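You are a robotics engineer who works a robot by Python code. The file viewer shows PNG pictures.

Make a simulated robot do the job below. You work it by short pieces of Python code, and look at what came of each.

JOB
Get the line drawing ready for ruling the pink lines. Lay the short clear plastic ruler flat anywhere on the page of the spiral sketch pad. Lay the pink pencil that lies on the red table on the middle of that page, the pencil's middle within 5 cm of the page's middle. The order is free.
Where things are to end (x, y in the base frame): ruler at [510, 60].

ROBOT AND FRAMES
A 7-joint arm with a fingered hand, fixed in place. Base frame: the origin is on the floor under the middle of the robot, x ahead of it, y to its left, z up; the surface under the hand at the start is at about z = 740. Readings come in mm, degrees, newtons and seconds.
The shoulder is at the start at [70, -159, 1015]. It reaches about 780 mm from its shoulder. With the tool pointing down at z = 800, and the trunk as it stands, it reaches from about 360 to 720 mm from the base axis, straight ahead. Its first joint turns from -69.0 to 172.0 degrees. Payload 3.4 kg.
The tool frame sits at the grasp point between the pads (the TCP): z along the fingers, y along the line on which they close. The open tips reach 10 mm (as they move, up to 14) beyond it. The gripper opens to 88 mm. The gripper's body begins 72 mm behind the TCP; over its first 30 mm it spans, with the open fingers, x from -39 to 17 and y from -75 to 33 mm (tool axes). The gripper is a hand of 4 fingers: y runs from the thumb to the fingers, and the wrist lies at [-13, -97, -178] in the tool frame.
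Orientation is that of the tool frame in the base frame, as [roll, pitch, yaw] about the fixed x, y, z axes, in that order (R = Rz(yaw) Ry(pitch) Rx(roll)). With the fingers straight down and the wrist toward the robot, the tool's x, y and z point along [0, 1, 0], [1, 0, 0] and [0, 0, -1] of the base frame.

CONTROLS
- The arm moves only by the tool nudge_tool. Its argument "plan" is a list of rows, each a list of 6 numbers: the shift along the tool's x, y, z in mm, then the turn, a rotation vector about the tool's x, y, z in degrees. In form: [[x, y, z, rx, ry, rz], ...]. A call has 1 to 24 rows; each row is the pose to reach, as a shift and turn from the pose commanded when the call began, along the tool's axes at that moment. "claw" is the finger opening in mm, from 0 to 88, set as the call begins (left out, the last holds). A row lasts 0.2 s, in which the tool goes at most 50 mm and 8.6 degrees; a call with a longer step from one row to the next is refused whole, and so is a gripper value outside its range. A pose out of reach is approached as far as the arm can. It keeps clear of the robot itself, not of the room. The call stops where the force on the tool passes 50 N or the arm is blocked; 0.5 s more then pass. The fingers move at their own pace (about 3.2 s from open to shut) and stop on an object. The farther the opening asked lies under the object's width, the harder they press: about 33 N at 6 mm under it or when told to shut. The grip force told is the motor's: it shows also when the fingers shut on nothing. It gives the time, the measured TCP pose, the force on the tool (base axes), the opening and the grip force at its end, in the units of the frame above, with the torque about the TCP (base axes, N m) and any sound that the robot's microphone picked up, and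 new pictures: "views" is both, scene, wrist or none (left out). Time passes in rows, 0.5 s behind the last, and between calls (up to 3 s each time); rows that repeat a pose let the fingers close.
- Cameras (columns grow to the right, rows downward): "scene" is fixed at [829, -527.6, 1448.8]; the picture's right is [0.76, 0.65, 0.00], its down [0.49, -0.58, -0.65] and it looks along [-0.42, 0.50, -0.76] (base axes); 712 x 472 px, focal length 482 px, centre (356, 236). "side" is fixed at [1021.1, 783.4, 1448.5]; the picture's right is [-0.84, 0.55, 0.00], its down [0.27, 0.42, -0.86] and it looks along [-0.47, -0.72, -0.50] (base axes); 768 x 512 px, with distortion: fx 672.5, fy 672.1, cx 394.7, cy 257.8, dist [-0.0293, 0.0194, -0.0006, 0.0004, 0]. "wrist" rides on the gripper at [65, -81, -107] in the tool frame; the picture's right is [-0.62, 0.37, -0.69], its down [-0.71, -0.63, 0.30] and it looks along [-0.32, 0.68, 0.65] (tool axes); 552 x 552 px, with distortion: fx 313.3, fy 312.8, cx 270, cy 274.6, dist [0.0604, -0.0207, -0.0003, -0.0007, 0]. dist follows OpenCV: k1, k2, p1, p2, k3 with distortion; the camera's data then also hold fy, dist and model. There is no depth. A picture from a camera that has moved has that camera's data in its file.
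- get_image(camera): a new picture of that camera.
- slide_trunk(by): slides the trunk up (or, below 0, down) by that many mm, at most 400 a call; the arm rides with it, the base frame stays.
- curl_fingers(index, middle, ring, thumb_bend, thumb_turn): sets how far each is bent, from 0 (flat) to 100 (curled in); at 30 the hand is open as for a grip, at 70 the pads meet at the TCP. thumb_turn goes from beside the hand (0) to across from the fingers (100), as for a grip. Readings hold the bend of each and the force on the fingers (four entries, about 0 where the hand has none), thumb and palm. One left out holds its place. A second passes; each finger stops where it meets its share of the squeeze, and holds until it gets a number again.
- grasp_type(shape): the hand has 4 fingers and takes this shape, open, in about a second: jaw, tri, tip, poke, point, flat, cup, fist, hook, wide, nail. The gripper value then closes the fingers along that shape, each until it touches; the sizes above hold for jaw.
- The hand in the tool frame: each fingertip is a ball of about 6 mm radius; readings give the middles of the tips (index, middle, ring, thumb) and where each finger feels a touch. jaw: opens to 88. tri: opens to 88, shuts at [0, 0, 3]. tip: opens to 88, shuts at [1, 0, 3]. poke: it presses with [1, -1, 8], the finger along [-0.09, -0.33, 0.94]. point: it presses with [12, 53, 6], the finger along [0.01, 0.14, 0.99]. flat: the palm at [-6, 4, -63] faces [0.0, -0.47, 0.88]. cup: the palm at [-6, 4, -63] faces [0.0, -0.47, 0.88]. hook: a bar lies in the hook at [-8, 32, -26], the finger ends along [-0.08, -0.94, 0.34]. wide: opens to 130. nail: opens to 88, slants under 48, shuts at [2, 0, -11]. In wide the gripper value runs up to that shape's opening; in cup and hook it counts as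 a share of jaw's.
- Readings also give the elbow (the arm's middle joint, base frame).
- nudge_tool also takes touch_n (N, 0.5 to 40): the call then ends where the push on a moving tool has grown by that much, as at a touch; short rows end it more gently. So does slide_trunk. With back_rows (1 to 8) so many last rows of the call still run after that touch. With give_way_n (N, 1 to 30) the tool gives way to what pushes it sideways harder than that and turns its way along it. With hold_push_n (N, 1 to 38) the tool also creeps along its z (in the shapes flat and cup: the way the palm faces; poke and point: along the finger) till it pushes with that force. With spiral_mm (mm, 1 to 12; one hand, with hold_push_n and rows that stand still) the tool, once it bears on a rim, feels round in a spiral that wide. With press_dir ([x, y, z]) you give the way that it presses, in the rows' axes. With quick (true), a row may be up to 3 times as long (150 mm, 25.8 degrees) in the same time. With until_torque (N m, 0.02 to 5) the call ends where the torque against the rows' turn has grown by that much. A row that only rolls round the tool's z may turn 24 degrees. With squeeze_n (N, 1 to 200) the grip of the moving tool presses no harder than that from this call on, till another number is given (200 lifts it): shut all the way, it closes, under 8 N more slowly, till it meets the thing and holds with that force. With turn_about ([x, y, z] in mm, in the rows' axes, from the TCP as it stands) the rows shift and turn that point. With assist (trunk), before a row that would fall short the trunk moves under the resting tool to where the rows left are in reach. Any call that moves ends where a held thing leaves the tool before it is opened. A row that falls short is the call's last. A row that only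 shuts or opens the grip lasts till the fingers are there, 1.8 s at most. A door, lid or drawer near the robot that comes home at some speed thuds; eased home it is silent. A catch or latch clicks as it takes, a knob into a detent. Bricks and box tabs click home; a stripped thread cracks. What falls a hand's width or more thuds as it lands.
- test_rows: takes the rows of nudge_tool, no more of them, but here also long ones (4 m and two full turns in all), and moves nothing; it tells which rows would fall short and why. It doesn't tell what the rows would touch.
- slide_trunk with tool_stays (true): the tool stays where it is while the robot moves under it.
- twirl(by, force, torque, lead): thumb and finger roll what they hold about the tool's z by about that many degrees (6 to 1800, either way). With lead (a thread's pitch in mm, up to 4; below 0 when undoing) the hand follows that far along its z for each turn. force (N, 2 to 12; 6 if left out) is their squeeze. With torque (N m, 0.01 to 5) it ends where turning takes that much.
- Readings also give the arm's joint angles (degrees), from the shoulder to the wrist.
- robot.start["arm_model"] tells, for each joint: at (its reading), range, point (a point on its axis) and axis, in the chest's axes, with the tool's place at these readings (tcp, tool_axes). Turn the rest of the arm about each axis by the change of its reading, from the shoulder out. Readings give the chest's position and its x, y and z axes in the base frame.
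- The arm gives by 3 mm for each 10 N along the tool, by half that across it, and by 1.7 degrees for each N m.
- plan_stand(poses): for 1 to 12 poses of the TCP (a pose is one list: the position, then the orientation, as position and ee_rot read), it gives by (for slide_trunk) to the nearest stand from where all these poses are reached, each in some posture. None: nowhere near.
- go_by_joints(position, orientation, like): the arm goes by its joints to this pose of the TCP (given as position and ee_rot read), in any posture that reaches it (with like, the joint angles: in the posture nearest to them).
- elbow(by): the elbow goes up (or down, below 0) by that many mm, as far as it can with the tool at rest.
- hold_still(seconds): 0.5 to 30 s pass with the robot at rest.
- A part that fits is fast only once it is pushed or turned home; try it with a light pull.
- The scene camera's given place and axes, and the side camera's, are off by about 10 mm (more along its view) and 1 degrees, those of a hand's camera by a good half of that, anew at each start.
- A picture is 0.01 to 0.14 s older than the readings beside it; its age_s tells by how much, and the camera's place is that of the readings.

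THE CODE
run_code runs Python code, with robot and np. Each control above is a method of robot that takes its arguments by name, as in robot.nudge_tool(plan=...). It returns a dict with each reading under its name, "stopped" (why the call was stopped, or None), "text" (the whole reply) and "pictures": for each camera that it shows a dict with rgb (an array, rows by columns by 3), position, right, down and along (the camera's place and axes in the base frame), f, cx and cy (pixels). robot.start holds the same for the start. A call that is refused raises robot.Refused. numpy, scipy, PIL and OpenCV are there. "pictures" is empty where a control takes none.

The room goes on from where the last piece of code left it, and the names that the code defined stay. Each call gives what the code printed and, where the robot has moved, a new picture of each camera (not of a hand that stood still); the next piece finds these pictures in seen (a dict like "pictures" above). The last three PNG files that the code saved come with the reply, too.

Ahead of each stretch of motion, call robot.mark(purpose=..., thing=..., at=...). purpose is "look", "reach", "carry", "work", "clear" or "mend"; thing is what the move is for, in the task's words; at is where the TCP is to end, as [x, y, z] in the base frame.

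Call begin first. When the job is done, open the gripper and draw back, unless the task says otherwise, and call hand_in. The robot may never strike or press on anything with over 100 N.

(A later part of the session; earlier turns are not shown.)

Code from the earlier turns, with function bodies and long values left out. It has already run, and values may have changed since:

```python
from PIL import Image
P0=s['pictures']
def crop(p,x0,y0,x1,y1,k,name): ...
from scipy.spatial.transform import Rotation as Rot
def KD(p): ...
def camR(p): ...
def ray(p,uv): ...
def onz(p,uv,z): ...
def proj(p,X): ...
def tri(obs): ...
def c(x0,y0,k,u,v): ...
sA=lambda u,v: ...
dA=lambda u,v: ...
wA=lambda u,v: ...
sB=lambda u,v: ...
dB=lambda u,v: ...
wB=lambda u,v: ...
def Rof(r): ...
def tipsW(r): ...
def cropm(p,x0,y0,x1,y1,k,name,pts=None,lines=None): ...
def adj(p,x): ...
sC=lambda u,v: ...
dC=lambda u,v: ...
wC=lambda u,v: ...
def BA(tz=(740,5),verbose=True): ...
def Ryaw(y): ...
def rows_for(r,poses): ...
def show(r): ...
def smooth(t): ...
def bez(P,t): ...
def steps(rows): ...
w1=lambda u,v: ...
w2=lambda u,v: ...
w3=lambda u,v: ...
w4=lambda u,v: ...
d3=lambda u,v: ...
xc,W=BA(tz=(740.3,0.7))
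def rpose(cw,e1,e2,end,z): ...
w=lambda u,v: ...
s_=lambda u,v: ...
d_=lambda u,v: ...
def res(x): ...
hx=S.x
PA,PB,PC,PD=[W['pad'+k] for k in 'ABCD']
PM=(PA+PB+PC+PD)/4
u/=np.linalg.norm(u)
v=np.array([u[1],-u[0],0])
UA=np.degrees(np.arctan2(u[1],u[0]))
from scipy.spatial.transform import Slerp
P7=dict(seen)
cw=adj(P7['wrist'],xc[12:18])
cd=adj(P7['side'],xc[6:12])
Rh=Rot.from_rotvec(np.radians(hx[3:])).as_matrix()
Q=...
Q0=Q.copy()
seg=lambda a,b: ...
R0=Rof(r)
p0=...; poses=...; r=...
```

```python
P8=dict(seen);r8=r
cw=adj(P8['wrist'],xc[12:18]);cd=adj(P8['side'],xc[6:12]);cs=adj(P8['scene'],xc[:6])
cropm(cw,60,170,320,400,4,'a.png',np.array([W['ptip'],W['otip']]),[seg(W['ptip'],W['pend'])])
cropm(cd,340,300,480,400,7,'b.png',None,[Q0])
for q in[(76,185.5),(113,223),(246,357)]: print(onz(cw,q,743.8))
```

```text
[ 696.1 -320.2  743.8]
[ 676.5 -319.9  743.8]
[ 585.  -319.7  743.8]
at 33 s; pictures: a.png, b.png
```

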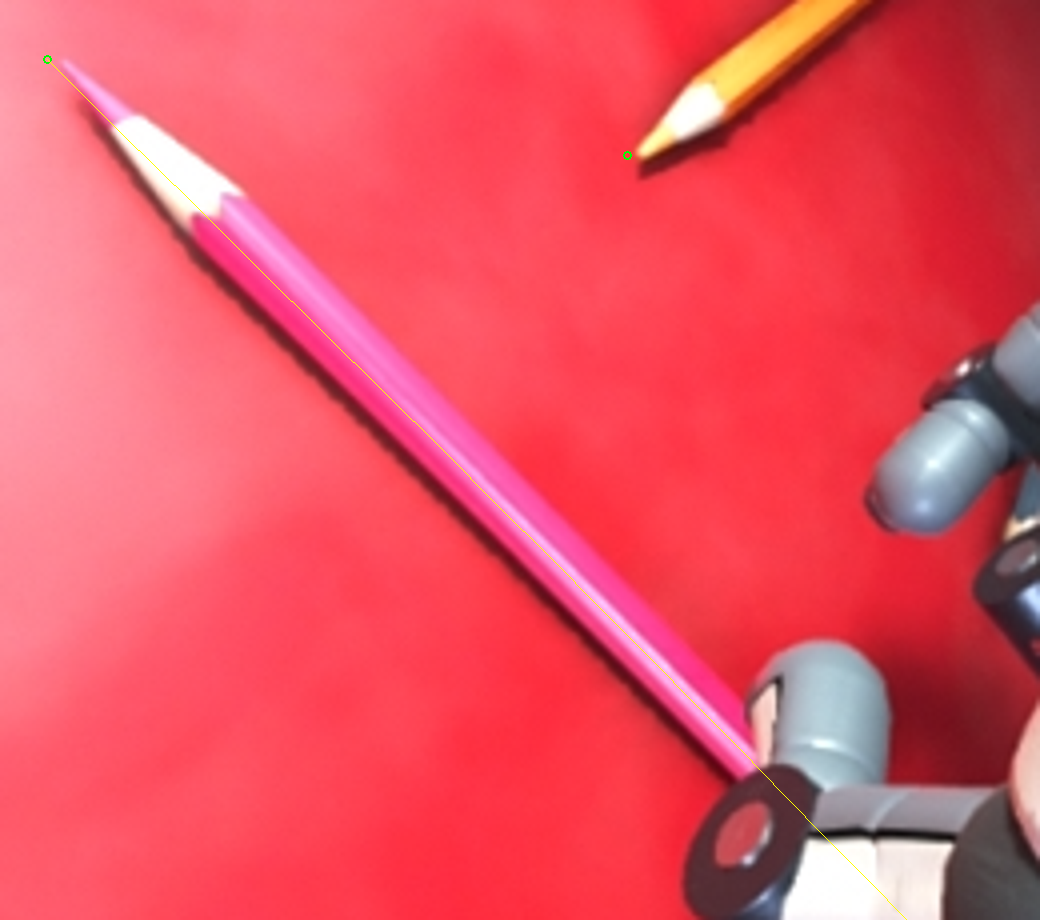

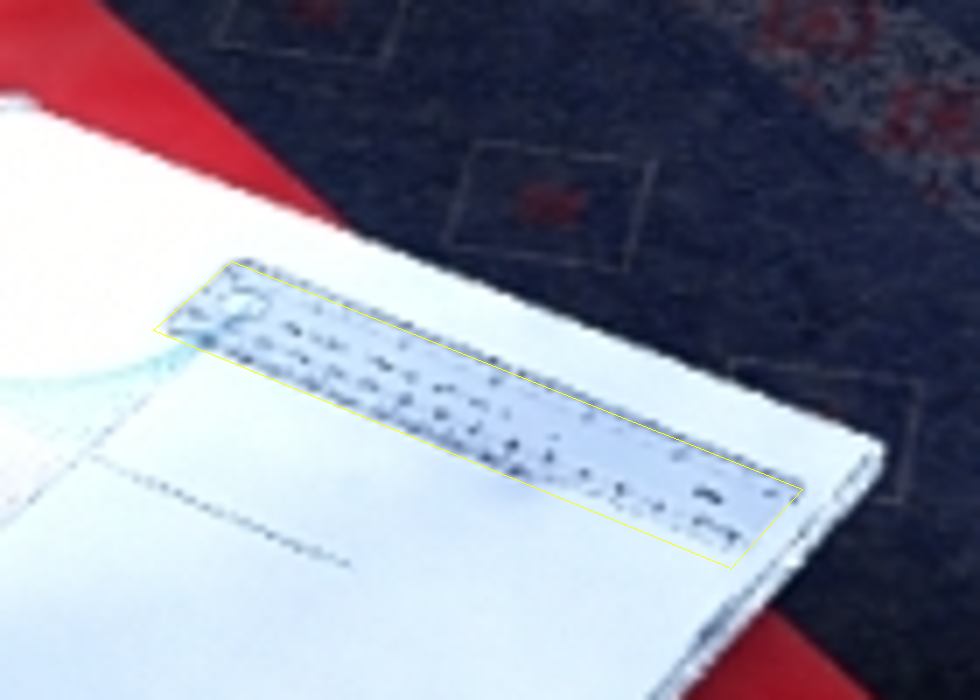

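```python
g=np.array([605,-320.0,741.5])
robot.mark(purpose='reach',thing='pink pencil',at=[605,-320.,736.])
p0=np.array(r['position']);N=5
poses=[(bez([p0,[g[0],g[1],762],g],smooth(t)),Ryaw(0)) for t in np.arange(1,N+1)/N]
tt=robot.test_rows(plan=rows_for(r,poses+[(g-[0,0,10],Ryaw(0))]))['text'];print(tt)
if tt.startswith('every'):
    r=robot.nudge_tool(plan=rows_for(r,poses)); show(r)
    if abs(r['position'][1]-g[1])<3 and max(r['finger forces'])<0.6:
        r=robot.nudge_tool(plan=[[0,0,0,0,0,0]]*6,hold_push_n=3); print(r['text'])
        if r['finger forces'][0]+r['finger forces'][4]>1.5:
            r=robot.nudge_tool(plan=[[0,0,0,0,0,0]]*4,claw=0,squeeze_n=5,hold_push_n=3); print(r['text'])
```

```text
every row is in reach
fingertips at the last pose, as now bent (base frame): [[608.0, -336.0, 742.0], [599.0, -317.0, 772.0], [585.0, -314.0, 779.0], [607.0, -303.0, 743.0]]
{'stopped': None, 't': 34.1, 'position': [605.7, -320.7, 742.1], 'ee_rot': [179.6, -0.1, 0.1], 'wrist_force': [0.9, 0.4, -0.1], 'grip_width': 19.8, 'grasp_force': 0.0, 'finger forces': [0.0, 0.0, 0.0, 0.0, 0.0, 0.1], 'fingertips': [[2.3, 15.8, -9.5], [-6.8, -3.2, -39.7], [-20.7, -6.4, -46.9], [0.7, -16.6, -10.8]], 'joint angles': [106.7, 15.9, 16.2, 54.5, 113.5, 65.1, -64.3], 'elbow': [338.8, -227.4, 1067.6]}
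tips [[608.0, -336.4, 751.7], [598.8, -317.2, 781.8], [584.9, -314.0, 788.9], [606.4, -304.0, 752.8]]
t: 35.6
position: [606.0, -320.6, 735.3]
ee_rot: [179.6, -0.1, 0.1]
wrist_force: [-0.3, 0.0, 1.1]
mean force: [0.08, -0.26, 0.29]
moment: [-0.04, -0.03, -0.01]
grip_width: 19.9
grasp_force: 0.1
shape: nail
bend: [71.0, 93.0, 95.0, 50.0, 100.0]
finger forces: [0.9, 0.1, 0.0, 0.0, 0.5, 0.1]
fingertips: [[2.3, 15.8, -9.5], [-6.8, -3.2, -39.7], [-20.7, -6.4, -46.9], [0.7, -16.6, -10.8]]
touch: [[4.9, 12.8, -4.1], -, -, [-1.4, -13.0, -4.5]]
joint angles: [105.5, 15.8, 16.2, 53.8, 113.4, 64.7, -64.0]
elbow: [338.7, -225.2, 1062.8]
joints allow a turn about the tool's z of: [20.0, -70.0]
trunk travel left (down, up): [-637.0, 203.0]
chest position: [0.1, -1.0, 1015.4]
chest axes: [[1.0, 0.0, -0.0009], [0.0, 1.0, 0.0011], [0.0009, -0.0011, 1.0]]
at 36 s; pictures: scene, wrist, side
```

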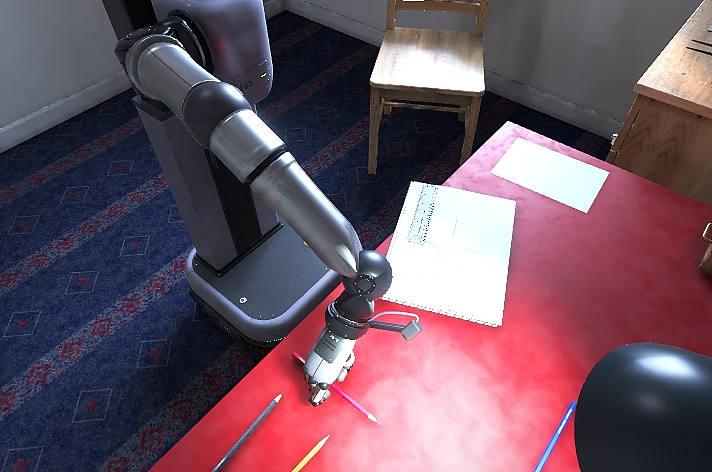

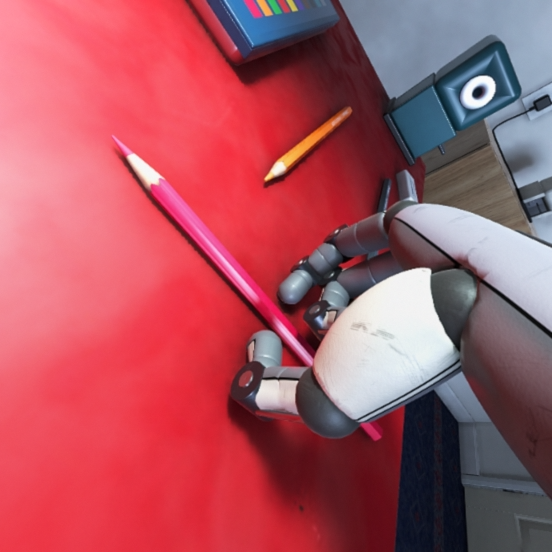

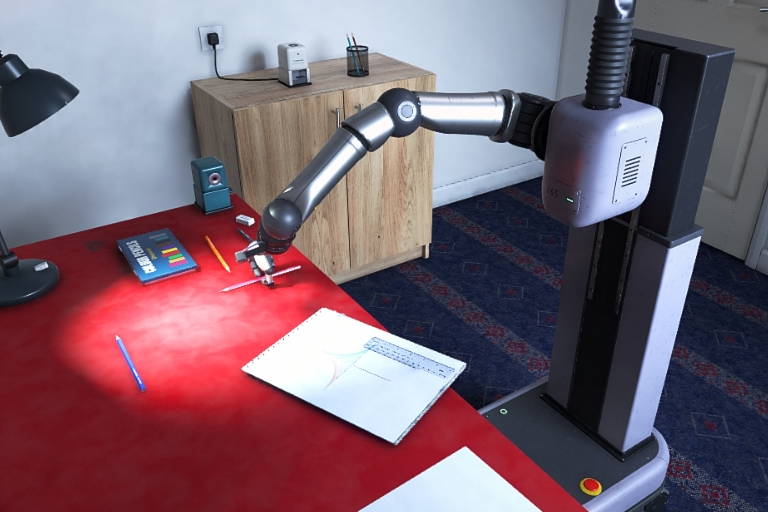

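```python
robot.mark(purpose='reach',thing='pink pencil',at=[606,-320.6,734.5])
r=robot.nudge_tool(plan=[[0,0,0,0,0,0]]*2,hold_push_n=3); show(r)
r=robot.nudge_tool(plan=[[0,0,0,0,0,0]]*3,claw=0,squeeze_n=5,hold_push_n=3); print(r['text'])
if 2.5<r['grip_width']<10 and r['grasp_force']>3:
    robot.mark(purpose='carry',thing='pink pencil',at=[606,-320.6,778])
    r=robot.nudge_tool(plan=[[0,0,-z,0,0,0] for z in (3,8,15,23,31,38,44)]); print(r['text'])
```

```text
{'stopped': None, 't': 36.3, 'position': [606.1, -320.6, 735.0], 'ee_rot': [179.6, -0.1, 0.1], 'wrist_force': [-0.1, -0.1, 2.7], 'grip_width': 20.2, 'grasp_force': 0.0, 'finger forces': [1.4, 0.0, 0.0, 0.0, 1.0, 0.0], 'fingertips': [[2.7, 16.0, -11.0], [-6.8, -3.2, -39.7], [-20.7, -6.4, -46.9], [0.7, -16.6, -10.8]], 'joint angles': [105.4, 15.8, 16.3, 53.7, 113.4, 64.7, -64.1], 'elbow': [338.3, -229.3, 1060.6]}
tips [[608.8, -336.5, 746.1], [599.2, -317.1, 774.7], [585.3, -313.9, 781.8], [606.8, -303.9, 745.7]]
t: 38.4
position: [606.5, -320.3, 735.0]
ee_rot: [179.6, -0.1, 0.1]
wrist_force: [-0.2, 0.2, 3.4]
mean force: [-0.27, 0.04, 2.85]
moment: [-0.03, -0.01, -0.01]
grip_width: 4.0
grasp_force: 5.0
shape: nail
bend: [76.0, 98.0, 99.0, 50.0, 100.0]
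finger forces: [4.5, 0.0, 0.0, 0.1, 4.5, 0.0]
fingertips: [[4.1, 4.5, -10.4], [-6.8, -3.1, -47.5], [-20.9, -5.9, -52.3], [1.4, -12.2, -11.7]]
touch: [[4.1, 1.4, -9.3], -, -, [2.3, -7.7, -8.9]]
joint angles: [105.4, 15.8, 16.3, 53.8, 113.3, 64.6, -64.0]
elbow: [338.3, -229.3, 1060.6]
joints allow a turn about the tool's z of: [20.0, -70.0]
trunk travel left (down, up): [-637.0, 203.0]
chest position: [1.5, -0.7, 1015.1]
chest axes: [[1.0, 0.0, -0.0005], [0.0, 1.0, 0.0009], [0.0005, -0.0009, 1.0]]
t: 40.3
position: [606.9, -318.9, 776.0]
ee_rot: [179.7, -0.1, 0.1]
wrist_force: [0.5, 0.0, 0.1]
moment: [0.0, 0.03, 0.02]
grip_width: 2.1
grasp_force: 5.0
shape: nail
bend: [76.0, 100.0, 100.0, 50.0, 100.0]
finger forces: [3.9, 0.1, 0.1, 0.0, 3.9, 0.1]
fingertips: [[2.9, 3.7, -10.7], [-6.6, -2.6, -48.2], [-21.4, -4.3, -53.7], [1.8, -11.8, -12.2]]
touch: [[0.9, 0.0, -7.0], -, -, [0.3, -7.7, -8.0]]
joint angles: [111.6, 16.9, 16.8, 57.2, 113.2, 67.7, -65.6]
elbow: [332.9, -230.8, 1091.1]
joints allow a turn about the tool's z of: [20.0, -80.0]
trunk travel left (down, up): [-637.0, 203.0]
chest position: [1.4, -1.7, 1015.0]
chest axes: [[1.0, 0.0, -0.0011], [0.0, 1.0, 0.0012], [0.0011, -0.0012, 1.0]]
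at 40 s; pictures: scene, wrist, side
```

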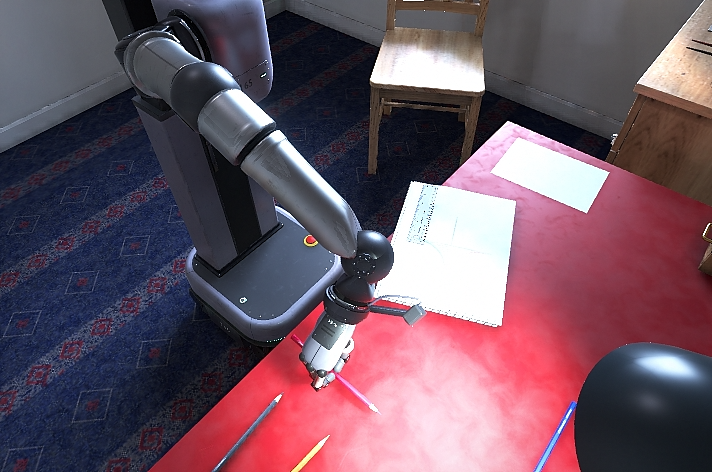

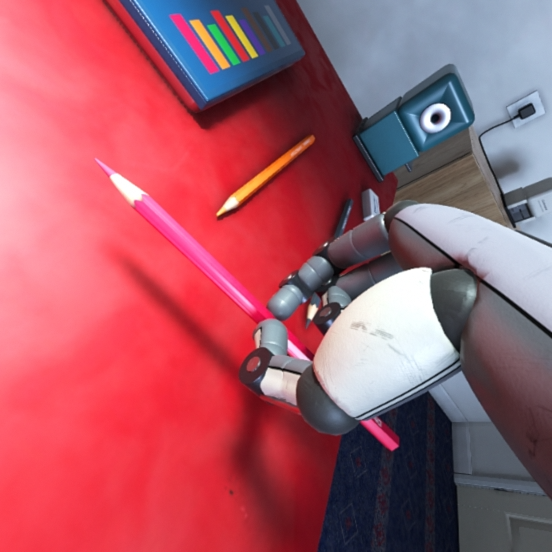

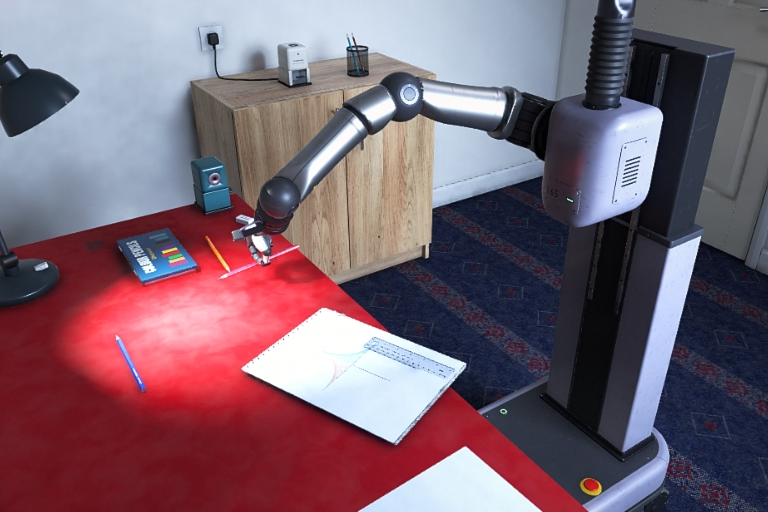

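```python
P9=dict(seen);r9=r
cw=adj(P9['wrist'],xc[12:18]);cd=adj(P9['side'],xc[6:12]);cs=adj(P9['scene'],xc[:6])
A=tri([(cw,(95,157.5)),(cs,(380.5,414)),(cd,(217,278.5))]);B=tri([(cw,(395,445)),(cs,(292,336)),(cd,(298.5,246))])
p9=np.array(r['position']);R9=Rof(r)
a,b=R9.T@(A-p9),R9.T@(B-p9);print(A,B,a,b,np.linalg.norm(a-b))
cropm(cw,80,140,420,470,3,'a.png',np.array([A,B]))
cropm(cs,280,320,395,425,8,'b.png',np.array([A,B]))
cropm(cd,205,215,315,295,9,'c.png',np.array([A,B]))
```

```text
[ 695.6 -316.2  775.2] [ 522.9 -313.8  795.8] [88.7 -2.6  0.9] [-83.9  -5.1 -20. ] 173.8745391177399
at 40 s; pictures: a.png, b.png, c.png
```

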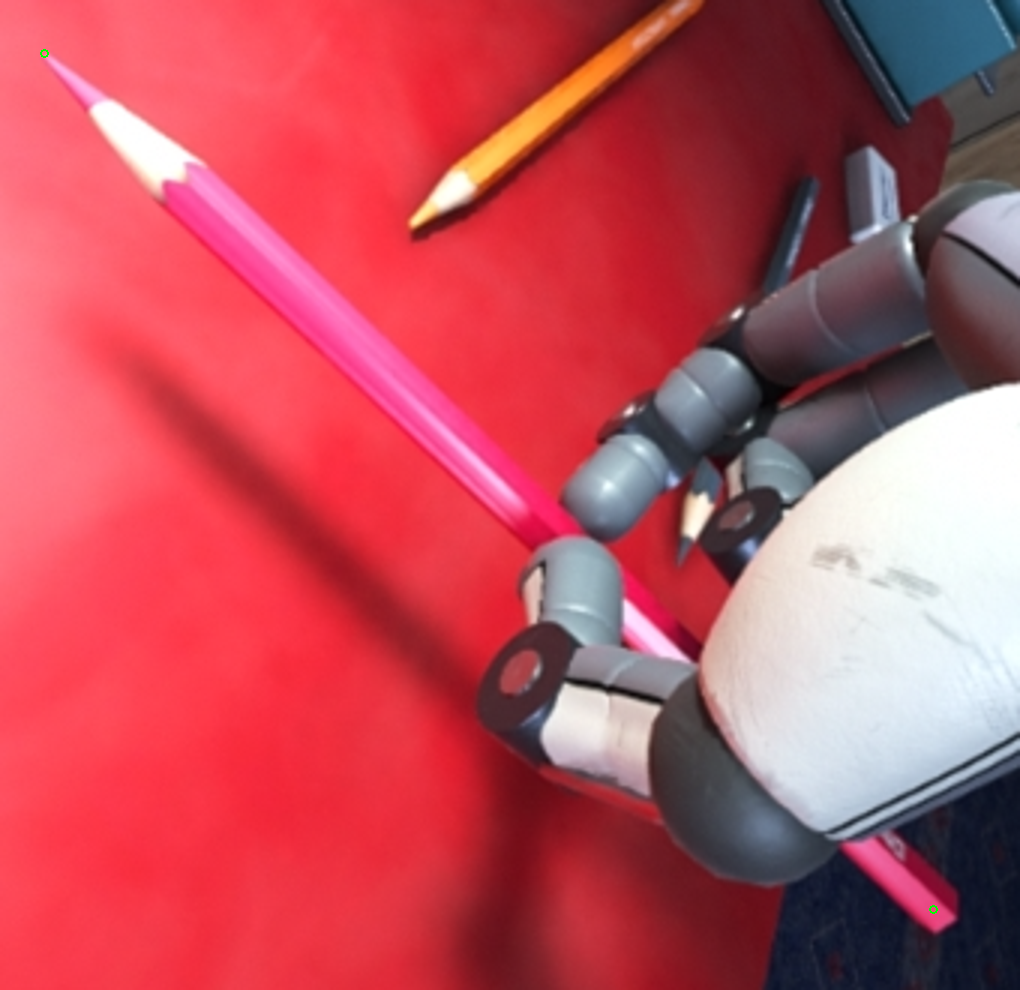

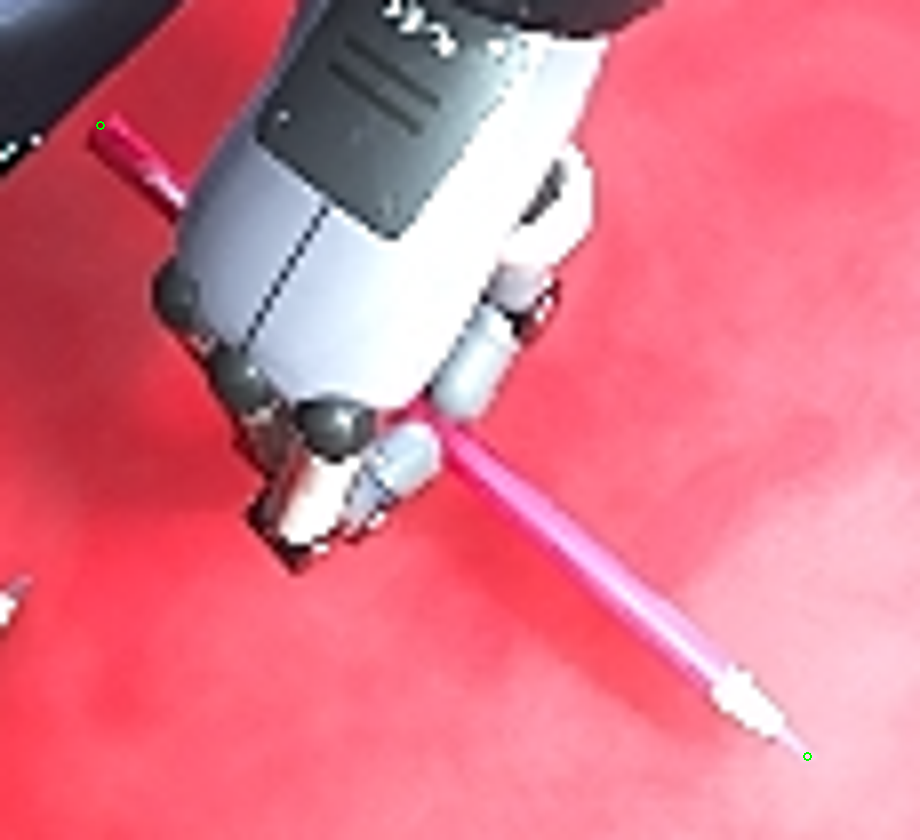

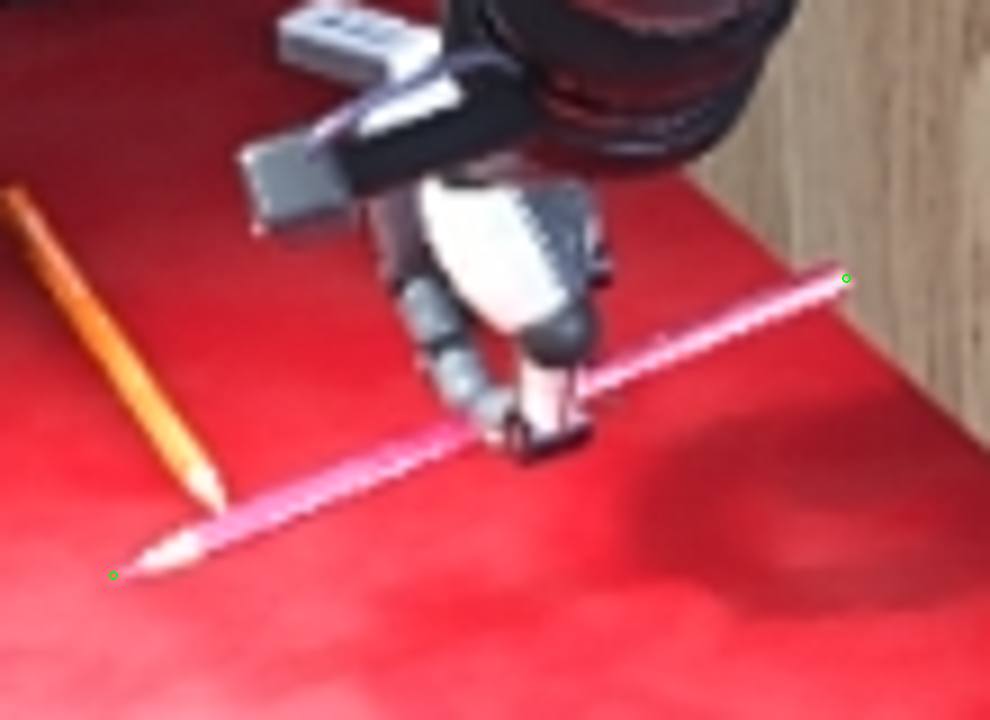

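```python
hm=np.array([2.4,-3.9,-8.5])
Rg=Ryaw(UA)@Rot.from_rotvec(np.radians([0,6,0])).as_matrix()
gp=np.array([PM[0],PM[1],754.0])-Rg@hm; print(gp)
robot.mark(purpose='carry',thing='pink pencil',at=[float(a_) for a_ in gp])
p0=np.array(r['position']);g=gp+[0,0,11];N=22
sl=Slerp([0,1],Rot.from_matrix([Rof(r),Rg]))
poses=[(bez([p0,p0+[-5,70,25],g+[0,-35,55],g],smooth(t)),sl(smooth(t)).as_matrix()) for t in np.arange(1,N+1)/N]
rows=rows_for(r,poses);print(steps(rows));tt=robot.test_rows(plan=rows+rows_for(r,[(gp-[0,0,4],Rg)]))['text'];print(tt)
if tt.startswith('every'):
    r=robot.nudge_tool(plan=rows); print(r['text'])
```

```text
[601.5  26.8 745.3]
(np.float64(30.028798101820403), np.float64(7.7140081117052075))
every row is in reach
fingertips at the last pose, as now bent (base frame): [[604.0, 29.0, 753.0], [604.0, 14.0, 789.0], [608.0, 0.0, 794.0], [591.0, 22.0, 754.0]]
t: 45.2
position: [601.9, 26.7, 756.4]
ee_rot: [-179.9, -6.1, 113.2]
wrist_force: [-1.0, 0.1, 0.1]
moment: [0.03, 0.0, -0.01]
grip_width: 1.6
grasp_force: 4.9
shape: nail
bend: [76.0, 100.0, 100.0, 50.0, 100.0]
finger forces: [4.5, 0.1, 0.0, 0.1, 4.4, 0.1]
fingertips: [[2.9, 3.7, -10.7], [-6.6, -2.6, -48.2], [-21.4, -4.3, -53.7], [1.8, -11.8, -12.2]]
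touch: [[0.9, -0.4, -6.9], -, -, [1.5, -6.9, -8.6]]
joint angles: [110.4, 12.4, 40.6, 79.2, 97.0, 19.8, -132.0]
elbow: [337.8, -203.7, 1091.6]
joints allow a turn about the tool's z of: [100.0, 0.0]
trunk travel left (down, up): [-637.0, 203.0]
chest position: [1.3, -1.3, 1014.6]
chest axes: [[1.0, 0.0, -0.001], [0.0, 1.0, 0.0008], [0.001, -0.0008, 1.0]]
at 45 s; pictures: scene, wrist, side
```

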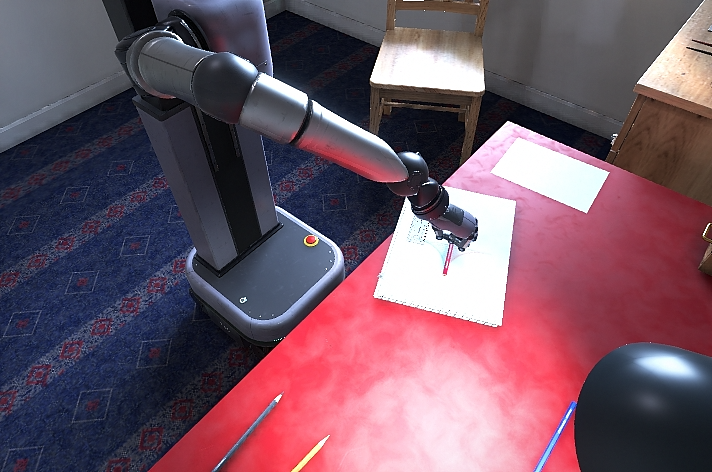

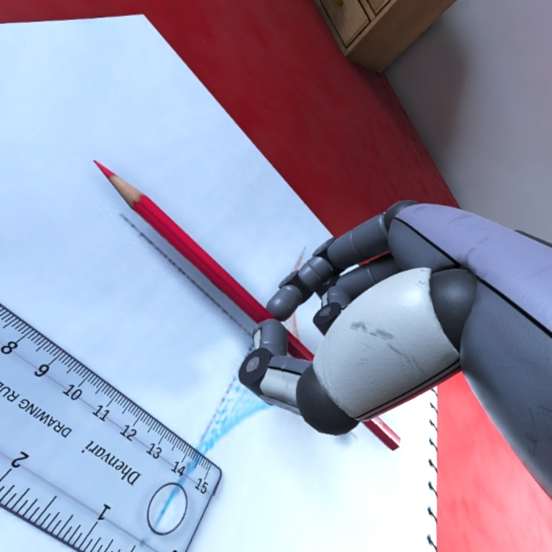

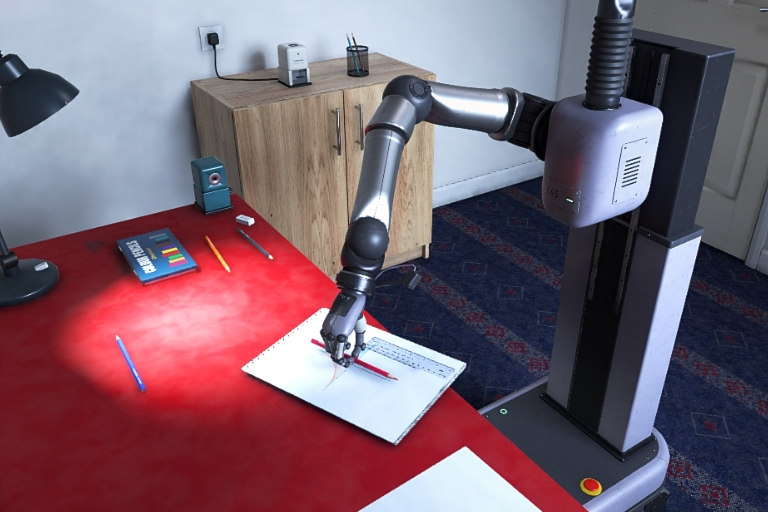

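```python
p0=np.array(r['position']);R0=Rof(r)
robot.mark(purpose='carry',thing='pink pencil',at=[601.9,26.7,745.3])
r=robot.nudge_tool(plan=rows_for(r,[(p0+[0,0,-z],R0) for z in (3.5,6.5,8.5,10,11,12,13,14,15)]),touch_n=2); show(r)
if r['position'][2]<747:
    p0=np.array(r['position']);R0=Rof(r)
    g=p0+[-30,-5,150]
    robot.mark(purpose='clear',thing='pink pencil',at=[float(a_) for a_ in g])
    poses=[(p0+[0,0,z],R0) for z in (0.2,0.5,0.8,1.5,5,14)]
    sl=Slerp([0,1],Rot.from_matrix([R0,Ryaw(103)]))
    poses+=[(bez([p0+[0,0,14],p0+[0,0,82],g],t),sl(smooth(t)).as_matrix()) for t in (.13,.32,.55,.77,.93,1)]
    rows=rows_for(r,poses);print(steps(rows));tt=robot.test_rows(plan=rows)['text'];print(tt)
    if tt.startswith('every'):
        r=robot.nudge_tool(plan=rows,claw=32); print(r['text'])
```

```text
{'stopped': "stopped in row 8: the force on the tool changed by as much as was asked; the commanded pose now lies on the row's line, as far along as the tool got", 't': 47.4, 'position': [602.8, 25.3, 746.3], 'ee_rot': [-179.8, -6.1, 113.2], 'wrist_force': [0.1, -0.6, 1.7], 'grip_width': 1.9, 'grasp_force': 5.1, 'finger forces': [5.0, 0.1, 0.0, 0.0, 5.2, 0.0], 'fingertips': [[2.7, 3.3, -11.4], [-6.6, -2.6, -48.2], [-21.4, -4.3, -53.7], [1.8, -11.8, -12.2]], 'joint angles': [109.4, 11.9, 39.8, 78.7, 95.6, 18.6, -130.5], 'elbow': [338.5, -197.1, 1084.6]}
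tips [[605.3, 28.0, 757.9], [605.2, 13.6, 793.5], [609.7, -1.1, 797.4], [591.8, 21.1, 758.7]]
(np.float64(31.86652490074809), np.float64(3.9609051917086724))
every row is in reach
fingertips at the last pose, as now bent (base frame): [[573.0, 24.0, 906.0], [571.0, 13.0, 943.0], [572.0, -1.0, 949.0], [560.0, 20.0, 907.0]]
t: 51.2
position: [569.7, 21.3, 895.9]
ee_rot: [179.8, -0.3, 103.2]
wrist_force: [-0.2, -0.6, -0.2]
moment: [0.0, -0.01, -0.02]
grip_width: 32.0
grasp_force: 0.1
shape: nail
bend: [65.0, 93.0, 95.0, 46.0, 100.0]
finger forces: [0.0, 0.0, 0.0, 0.1, 0.1, 0.0]
fingertips: [[0.9, 21.7, -11.4], [-6.9, -2.7, -38.7], [-21.0, -7.2, -46.1], [0.7, -22.2, -10.9]]
joint angles: [133.5, 13.0, 42.4, 92.5, 101.2, 36.5, -120.0]
elbow: [280.9, -204.2, 1187.2]
joints allow a turn about the tool's z of: [100.0, -30.0]
trunk travel left (down, up): [-638.0, 202.0]
chest position: [1.1, -1.2, 1014.7]
chest axes: [[1.0, 0.0, -0.0008], [0.0, 1.0, 0.0006], [0.0008, -0.0006, 1.0]]
at 51 s; pictures: scene, wrist, side
```

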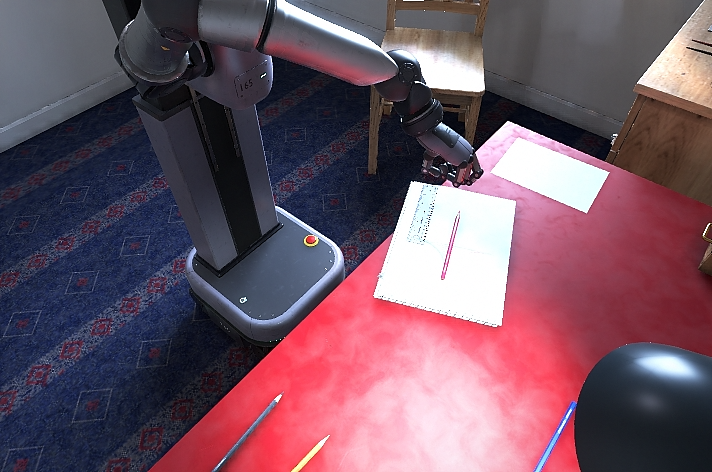

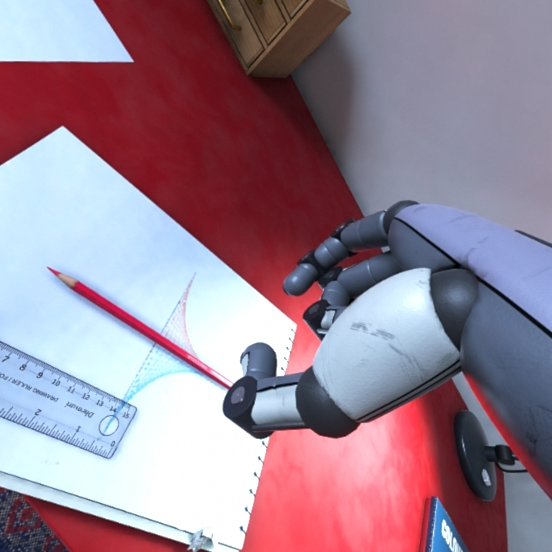

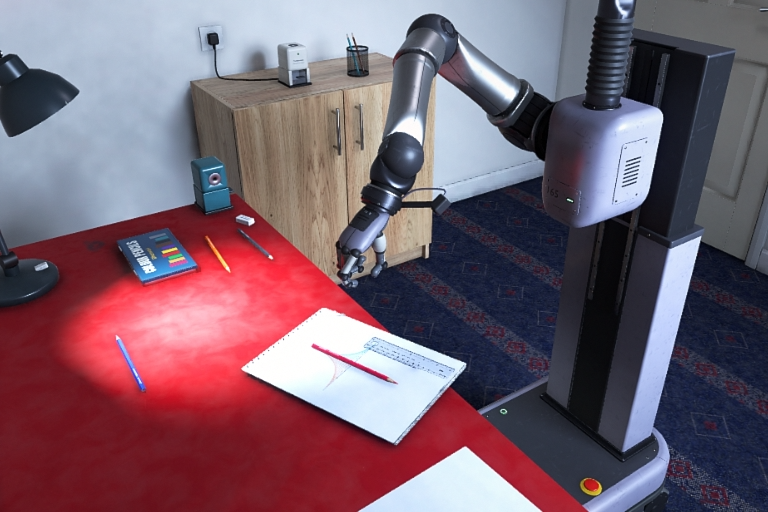

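```python
PF=dict(seen)
cw=adj(PF['wrist'],xc[12:18]);cd=adj(PF['side'],xc[6:12]);cs=adj(PF['scene'],xc[:6])
A=tri([(cw,(47,267)),(cs,(459,210)),(cd,(398,383))]);B=tri([(cs,(442.5,279)),(cd,(312,345))]);M=(A+B)/2
print('pencil',A,B,M,'off middle',np.linalg.norm((M-PM)[:2]))
RR=np.array([onz(cd,q,751) for q in[(373,336.5),(455.5,368.7),(445.5,380),(362.5,346.5)]]);print('ruler',RR,RR.mean(0),[(round((q-PM)@u),round((q-PM)@v)) for q in RR])
cropm(cd,230,295,480,455,5,'a.png',np.vstack([A,B,PM,RR,PA,PB,PC,PD]))
df=[np.abs(PF[k]['rgb'].astype(int)-P0[k]['rgb']).max(2).clip(0,85)*3 for k in('side','scene')]
Image.fromarray(df[0].astype('uint8')).save('b.png');Image.fromarray(df[1].astype('uint8')).save('c.png')
```

```text
pencil [563.2 106.4 755.4] [629.5 -54.7 755.2] [596.3  25.8 755.3] off middle 1.2332680641466005
ruler [[528.2 -23.4 751. ]
 [463.2 123.9 751. ]
 [493.5 137.3 751. ]
 [557.9  -9.1 751. ]] [510.7  57.2 751. ] [(-18, -83), (143, -84), (143, -51), (-17, -50)]
at 51 s; pictures: a.png, b.png, c.png
```

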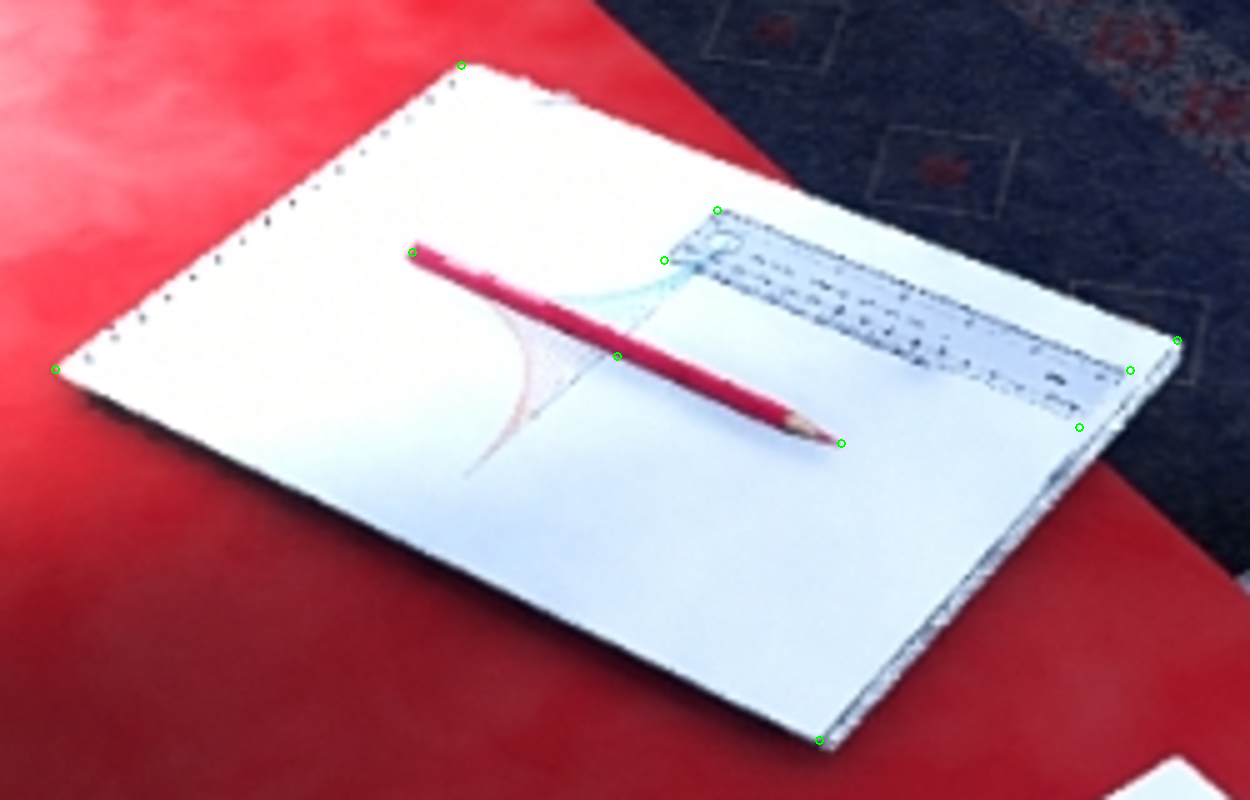

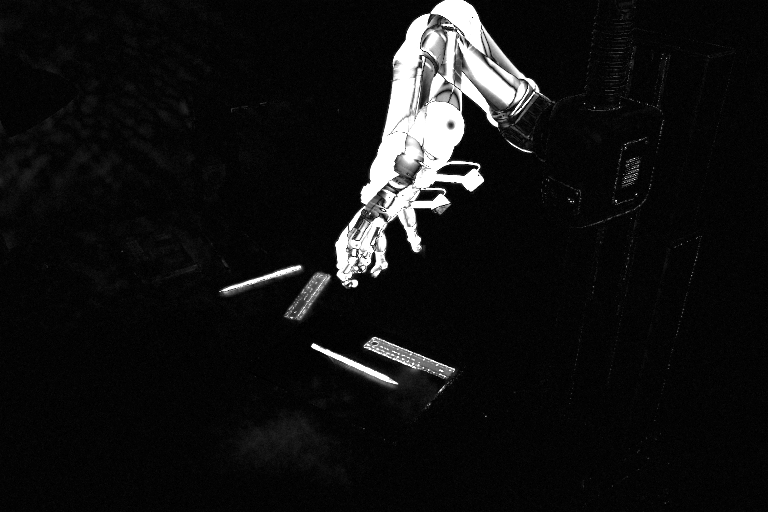

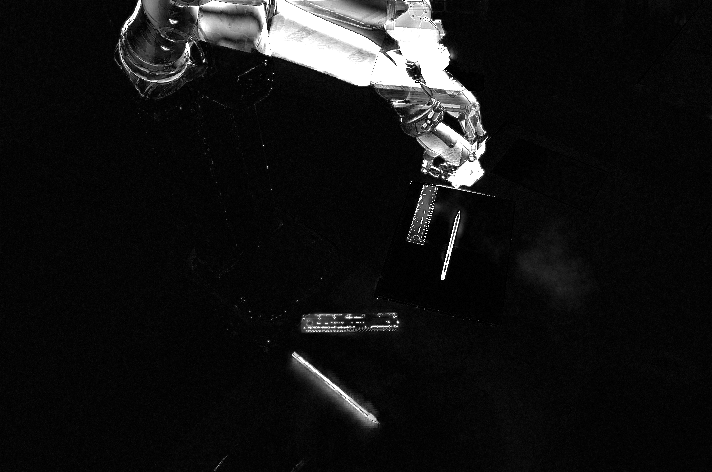

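Request:
hand_in()

```text
Handed in.
```

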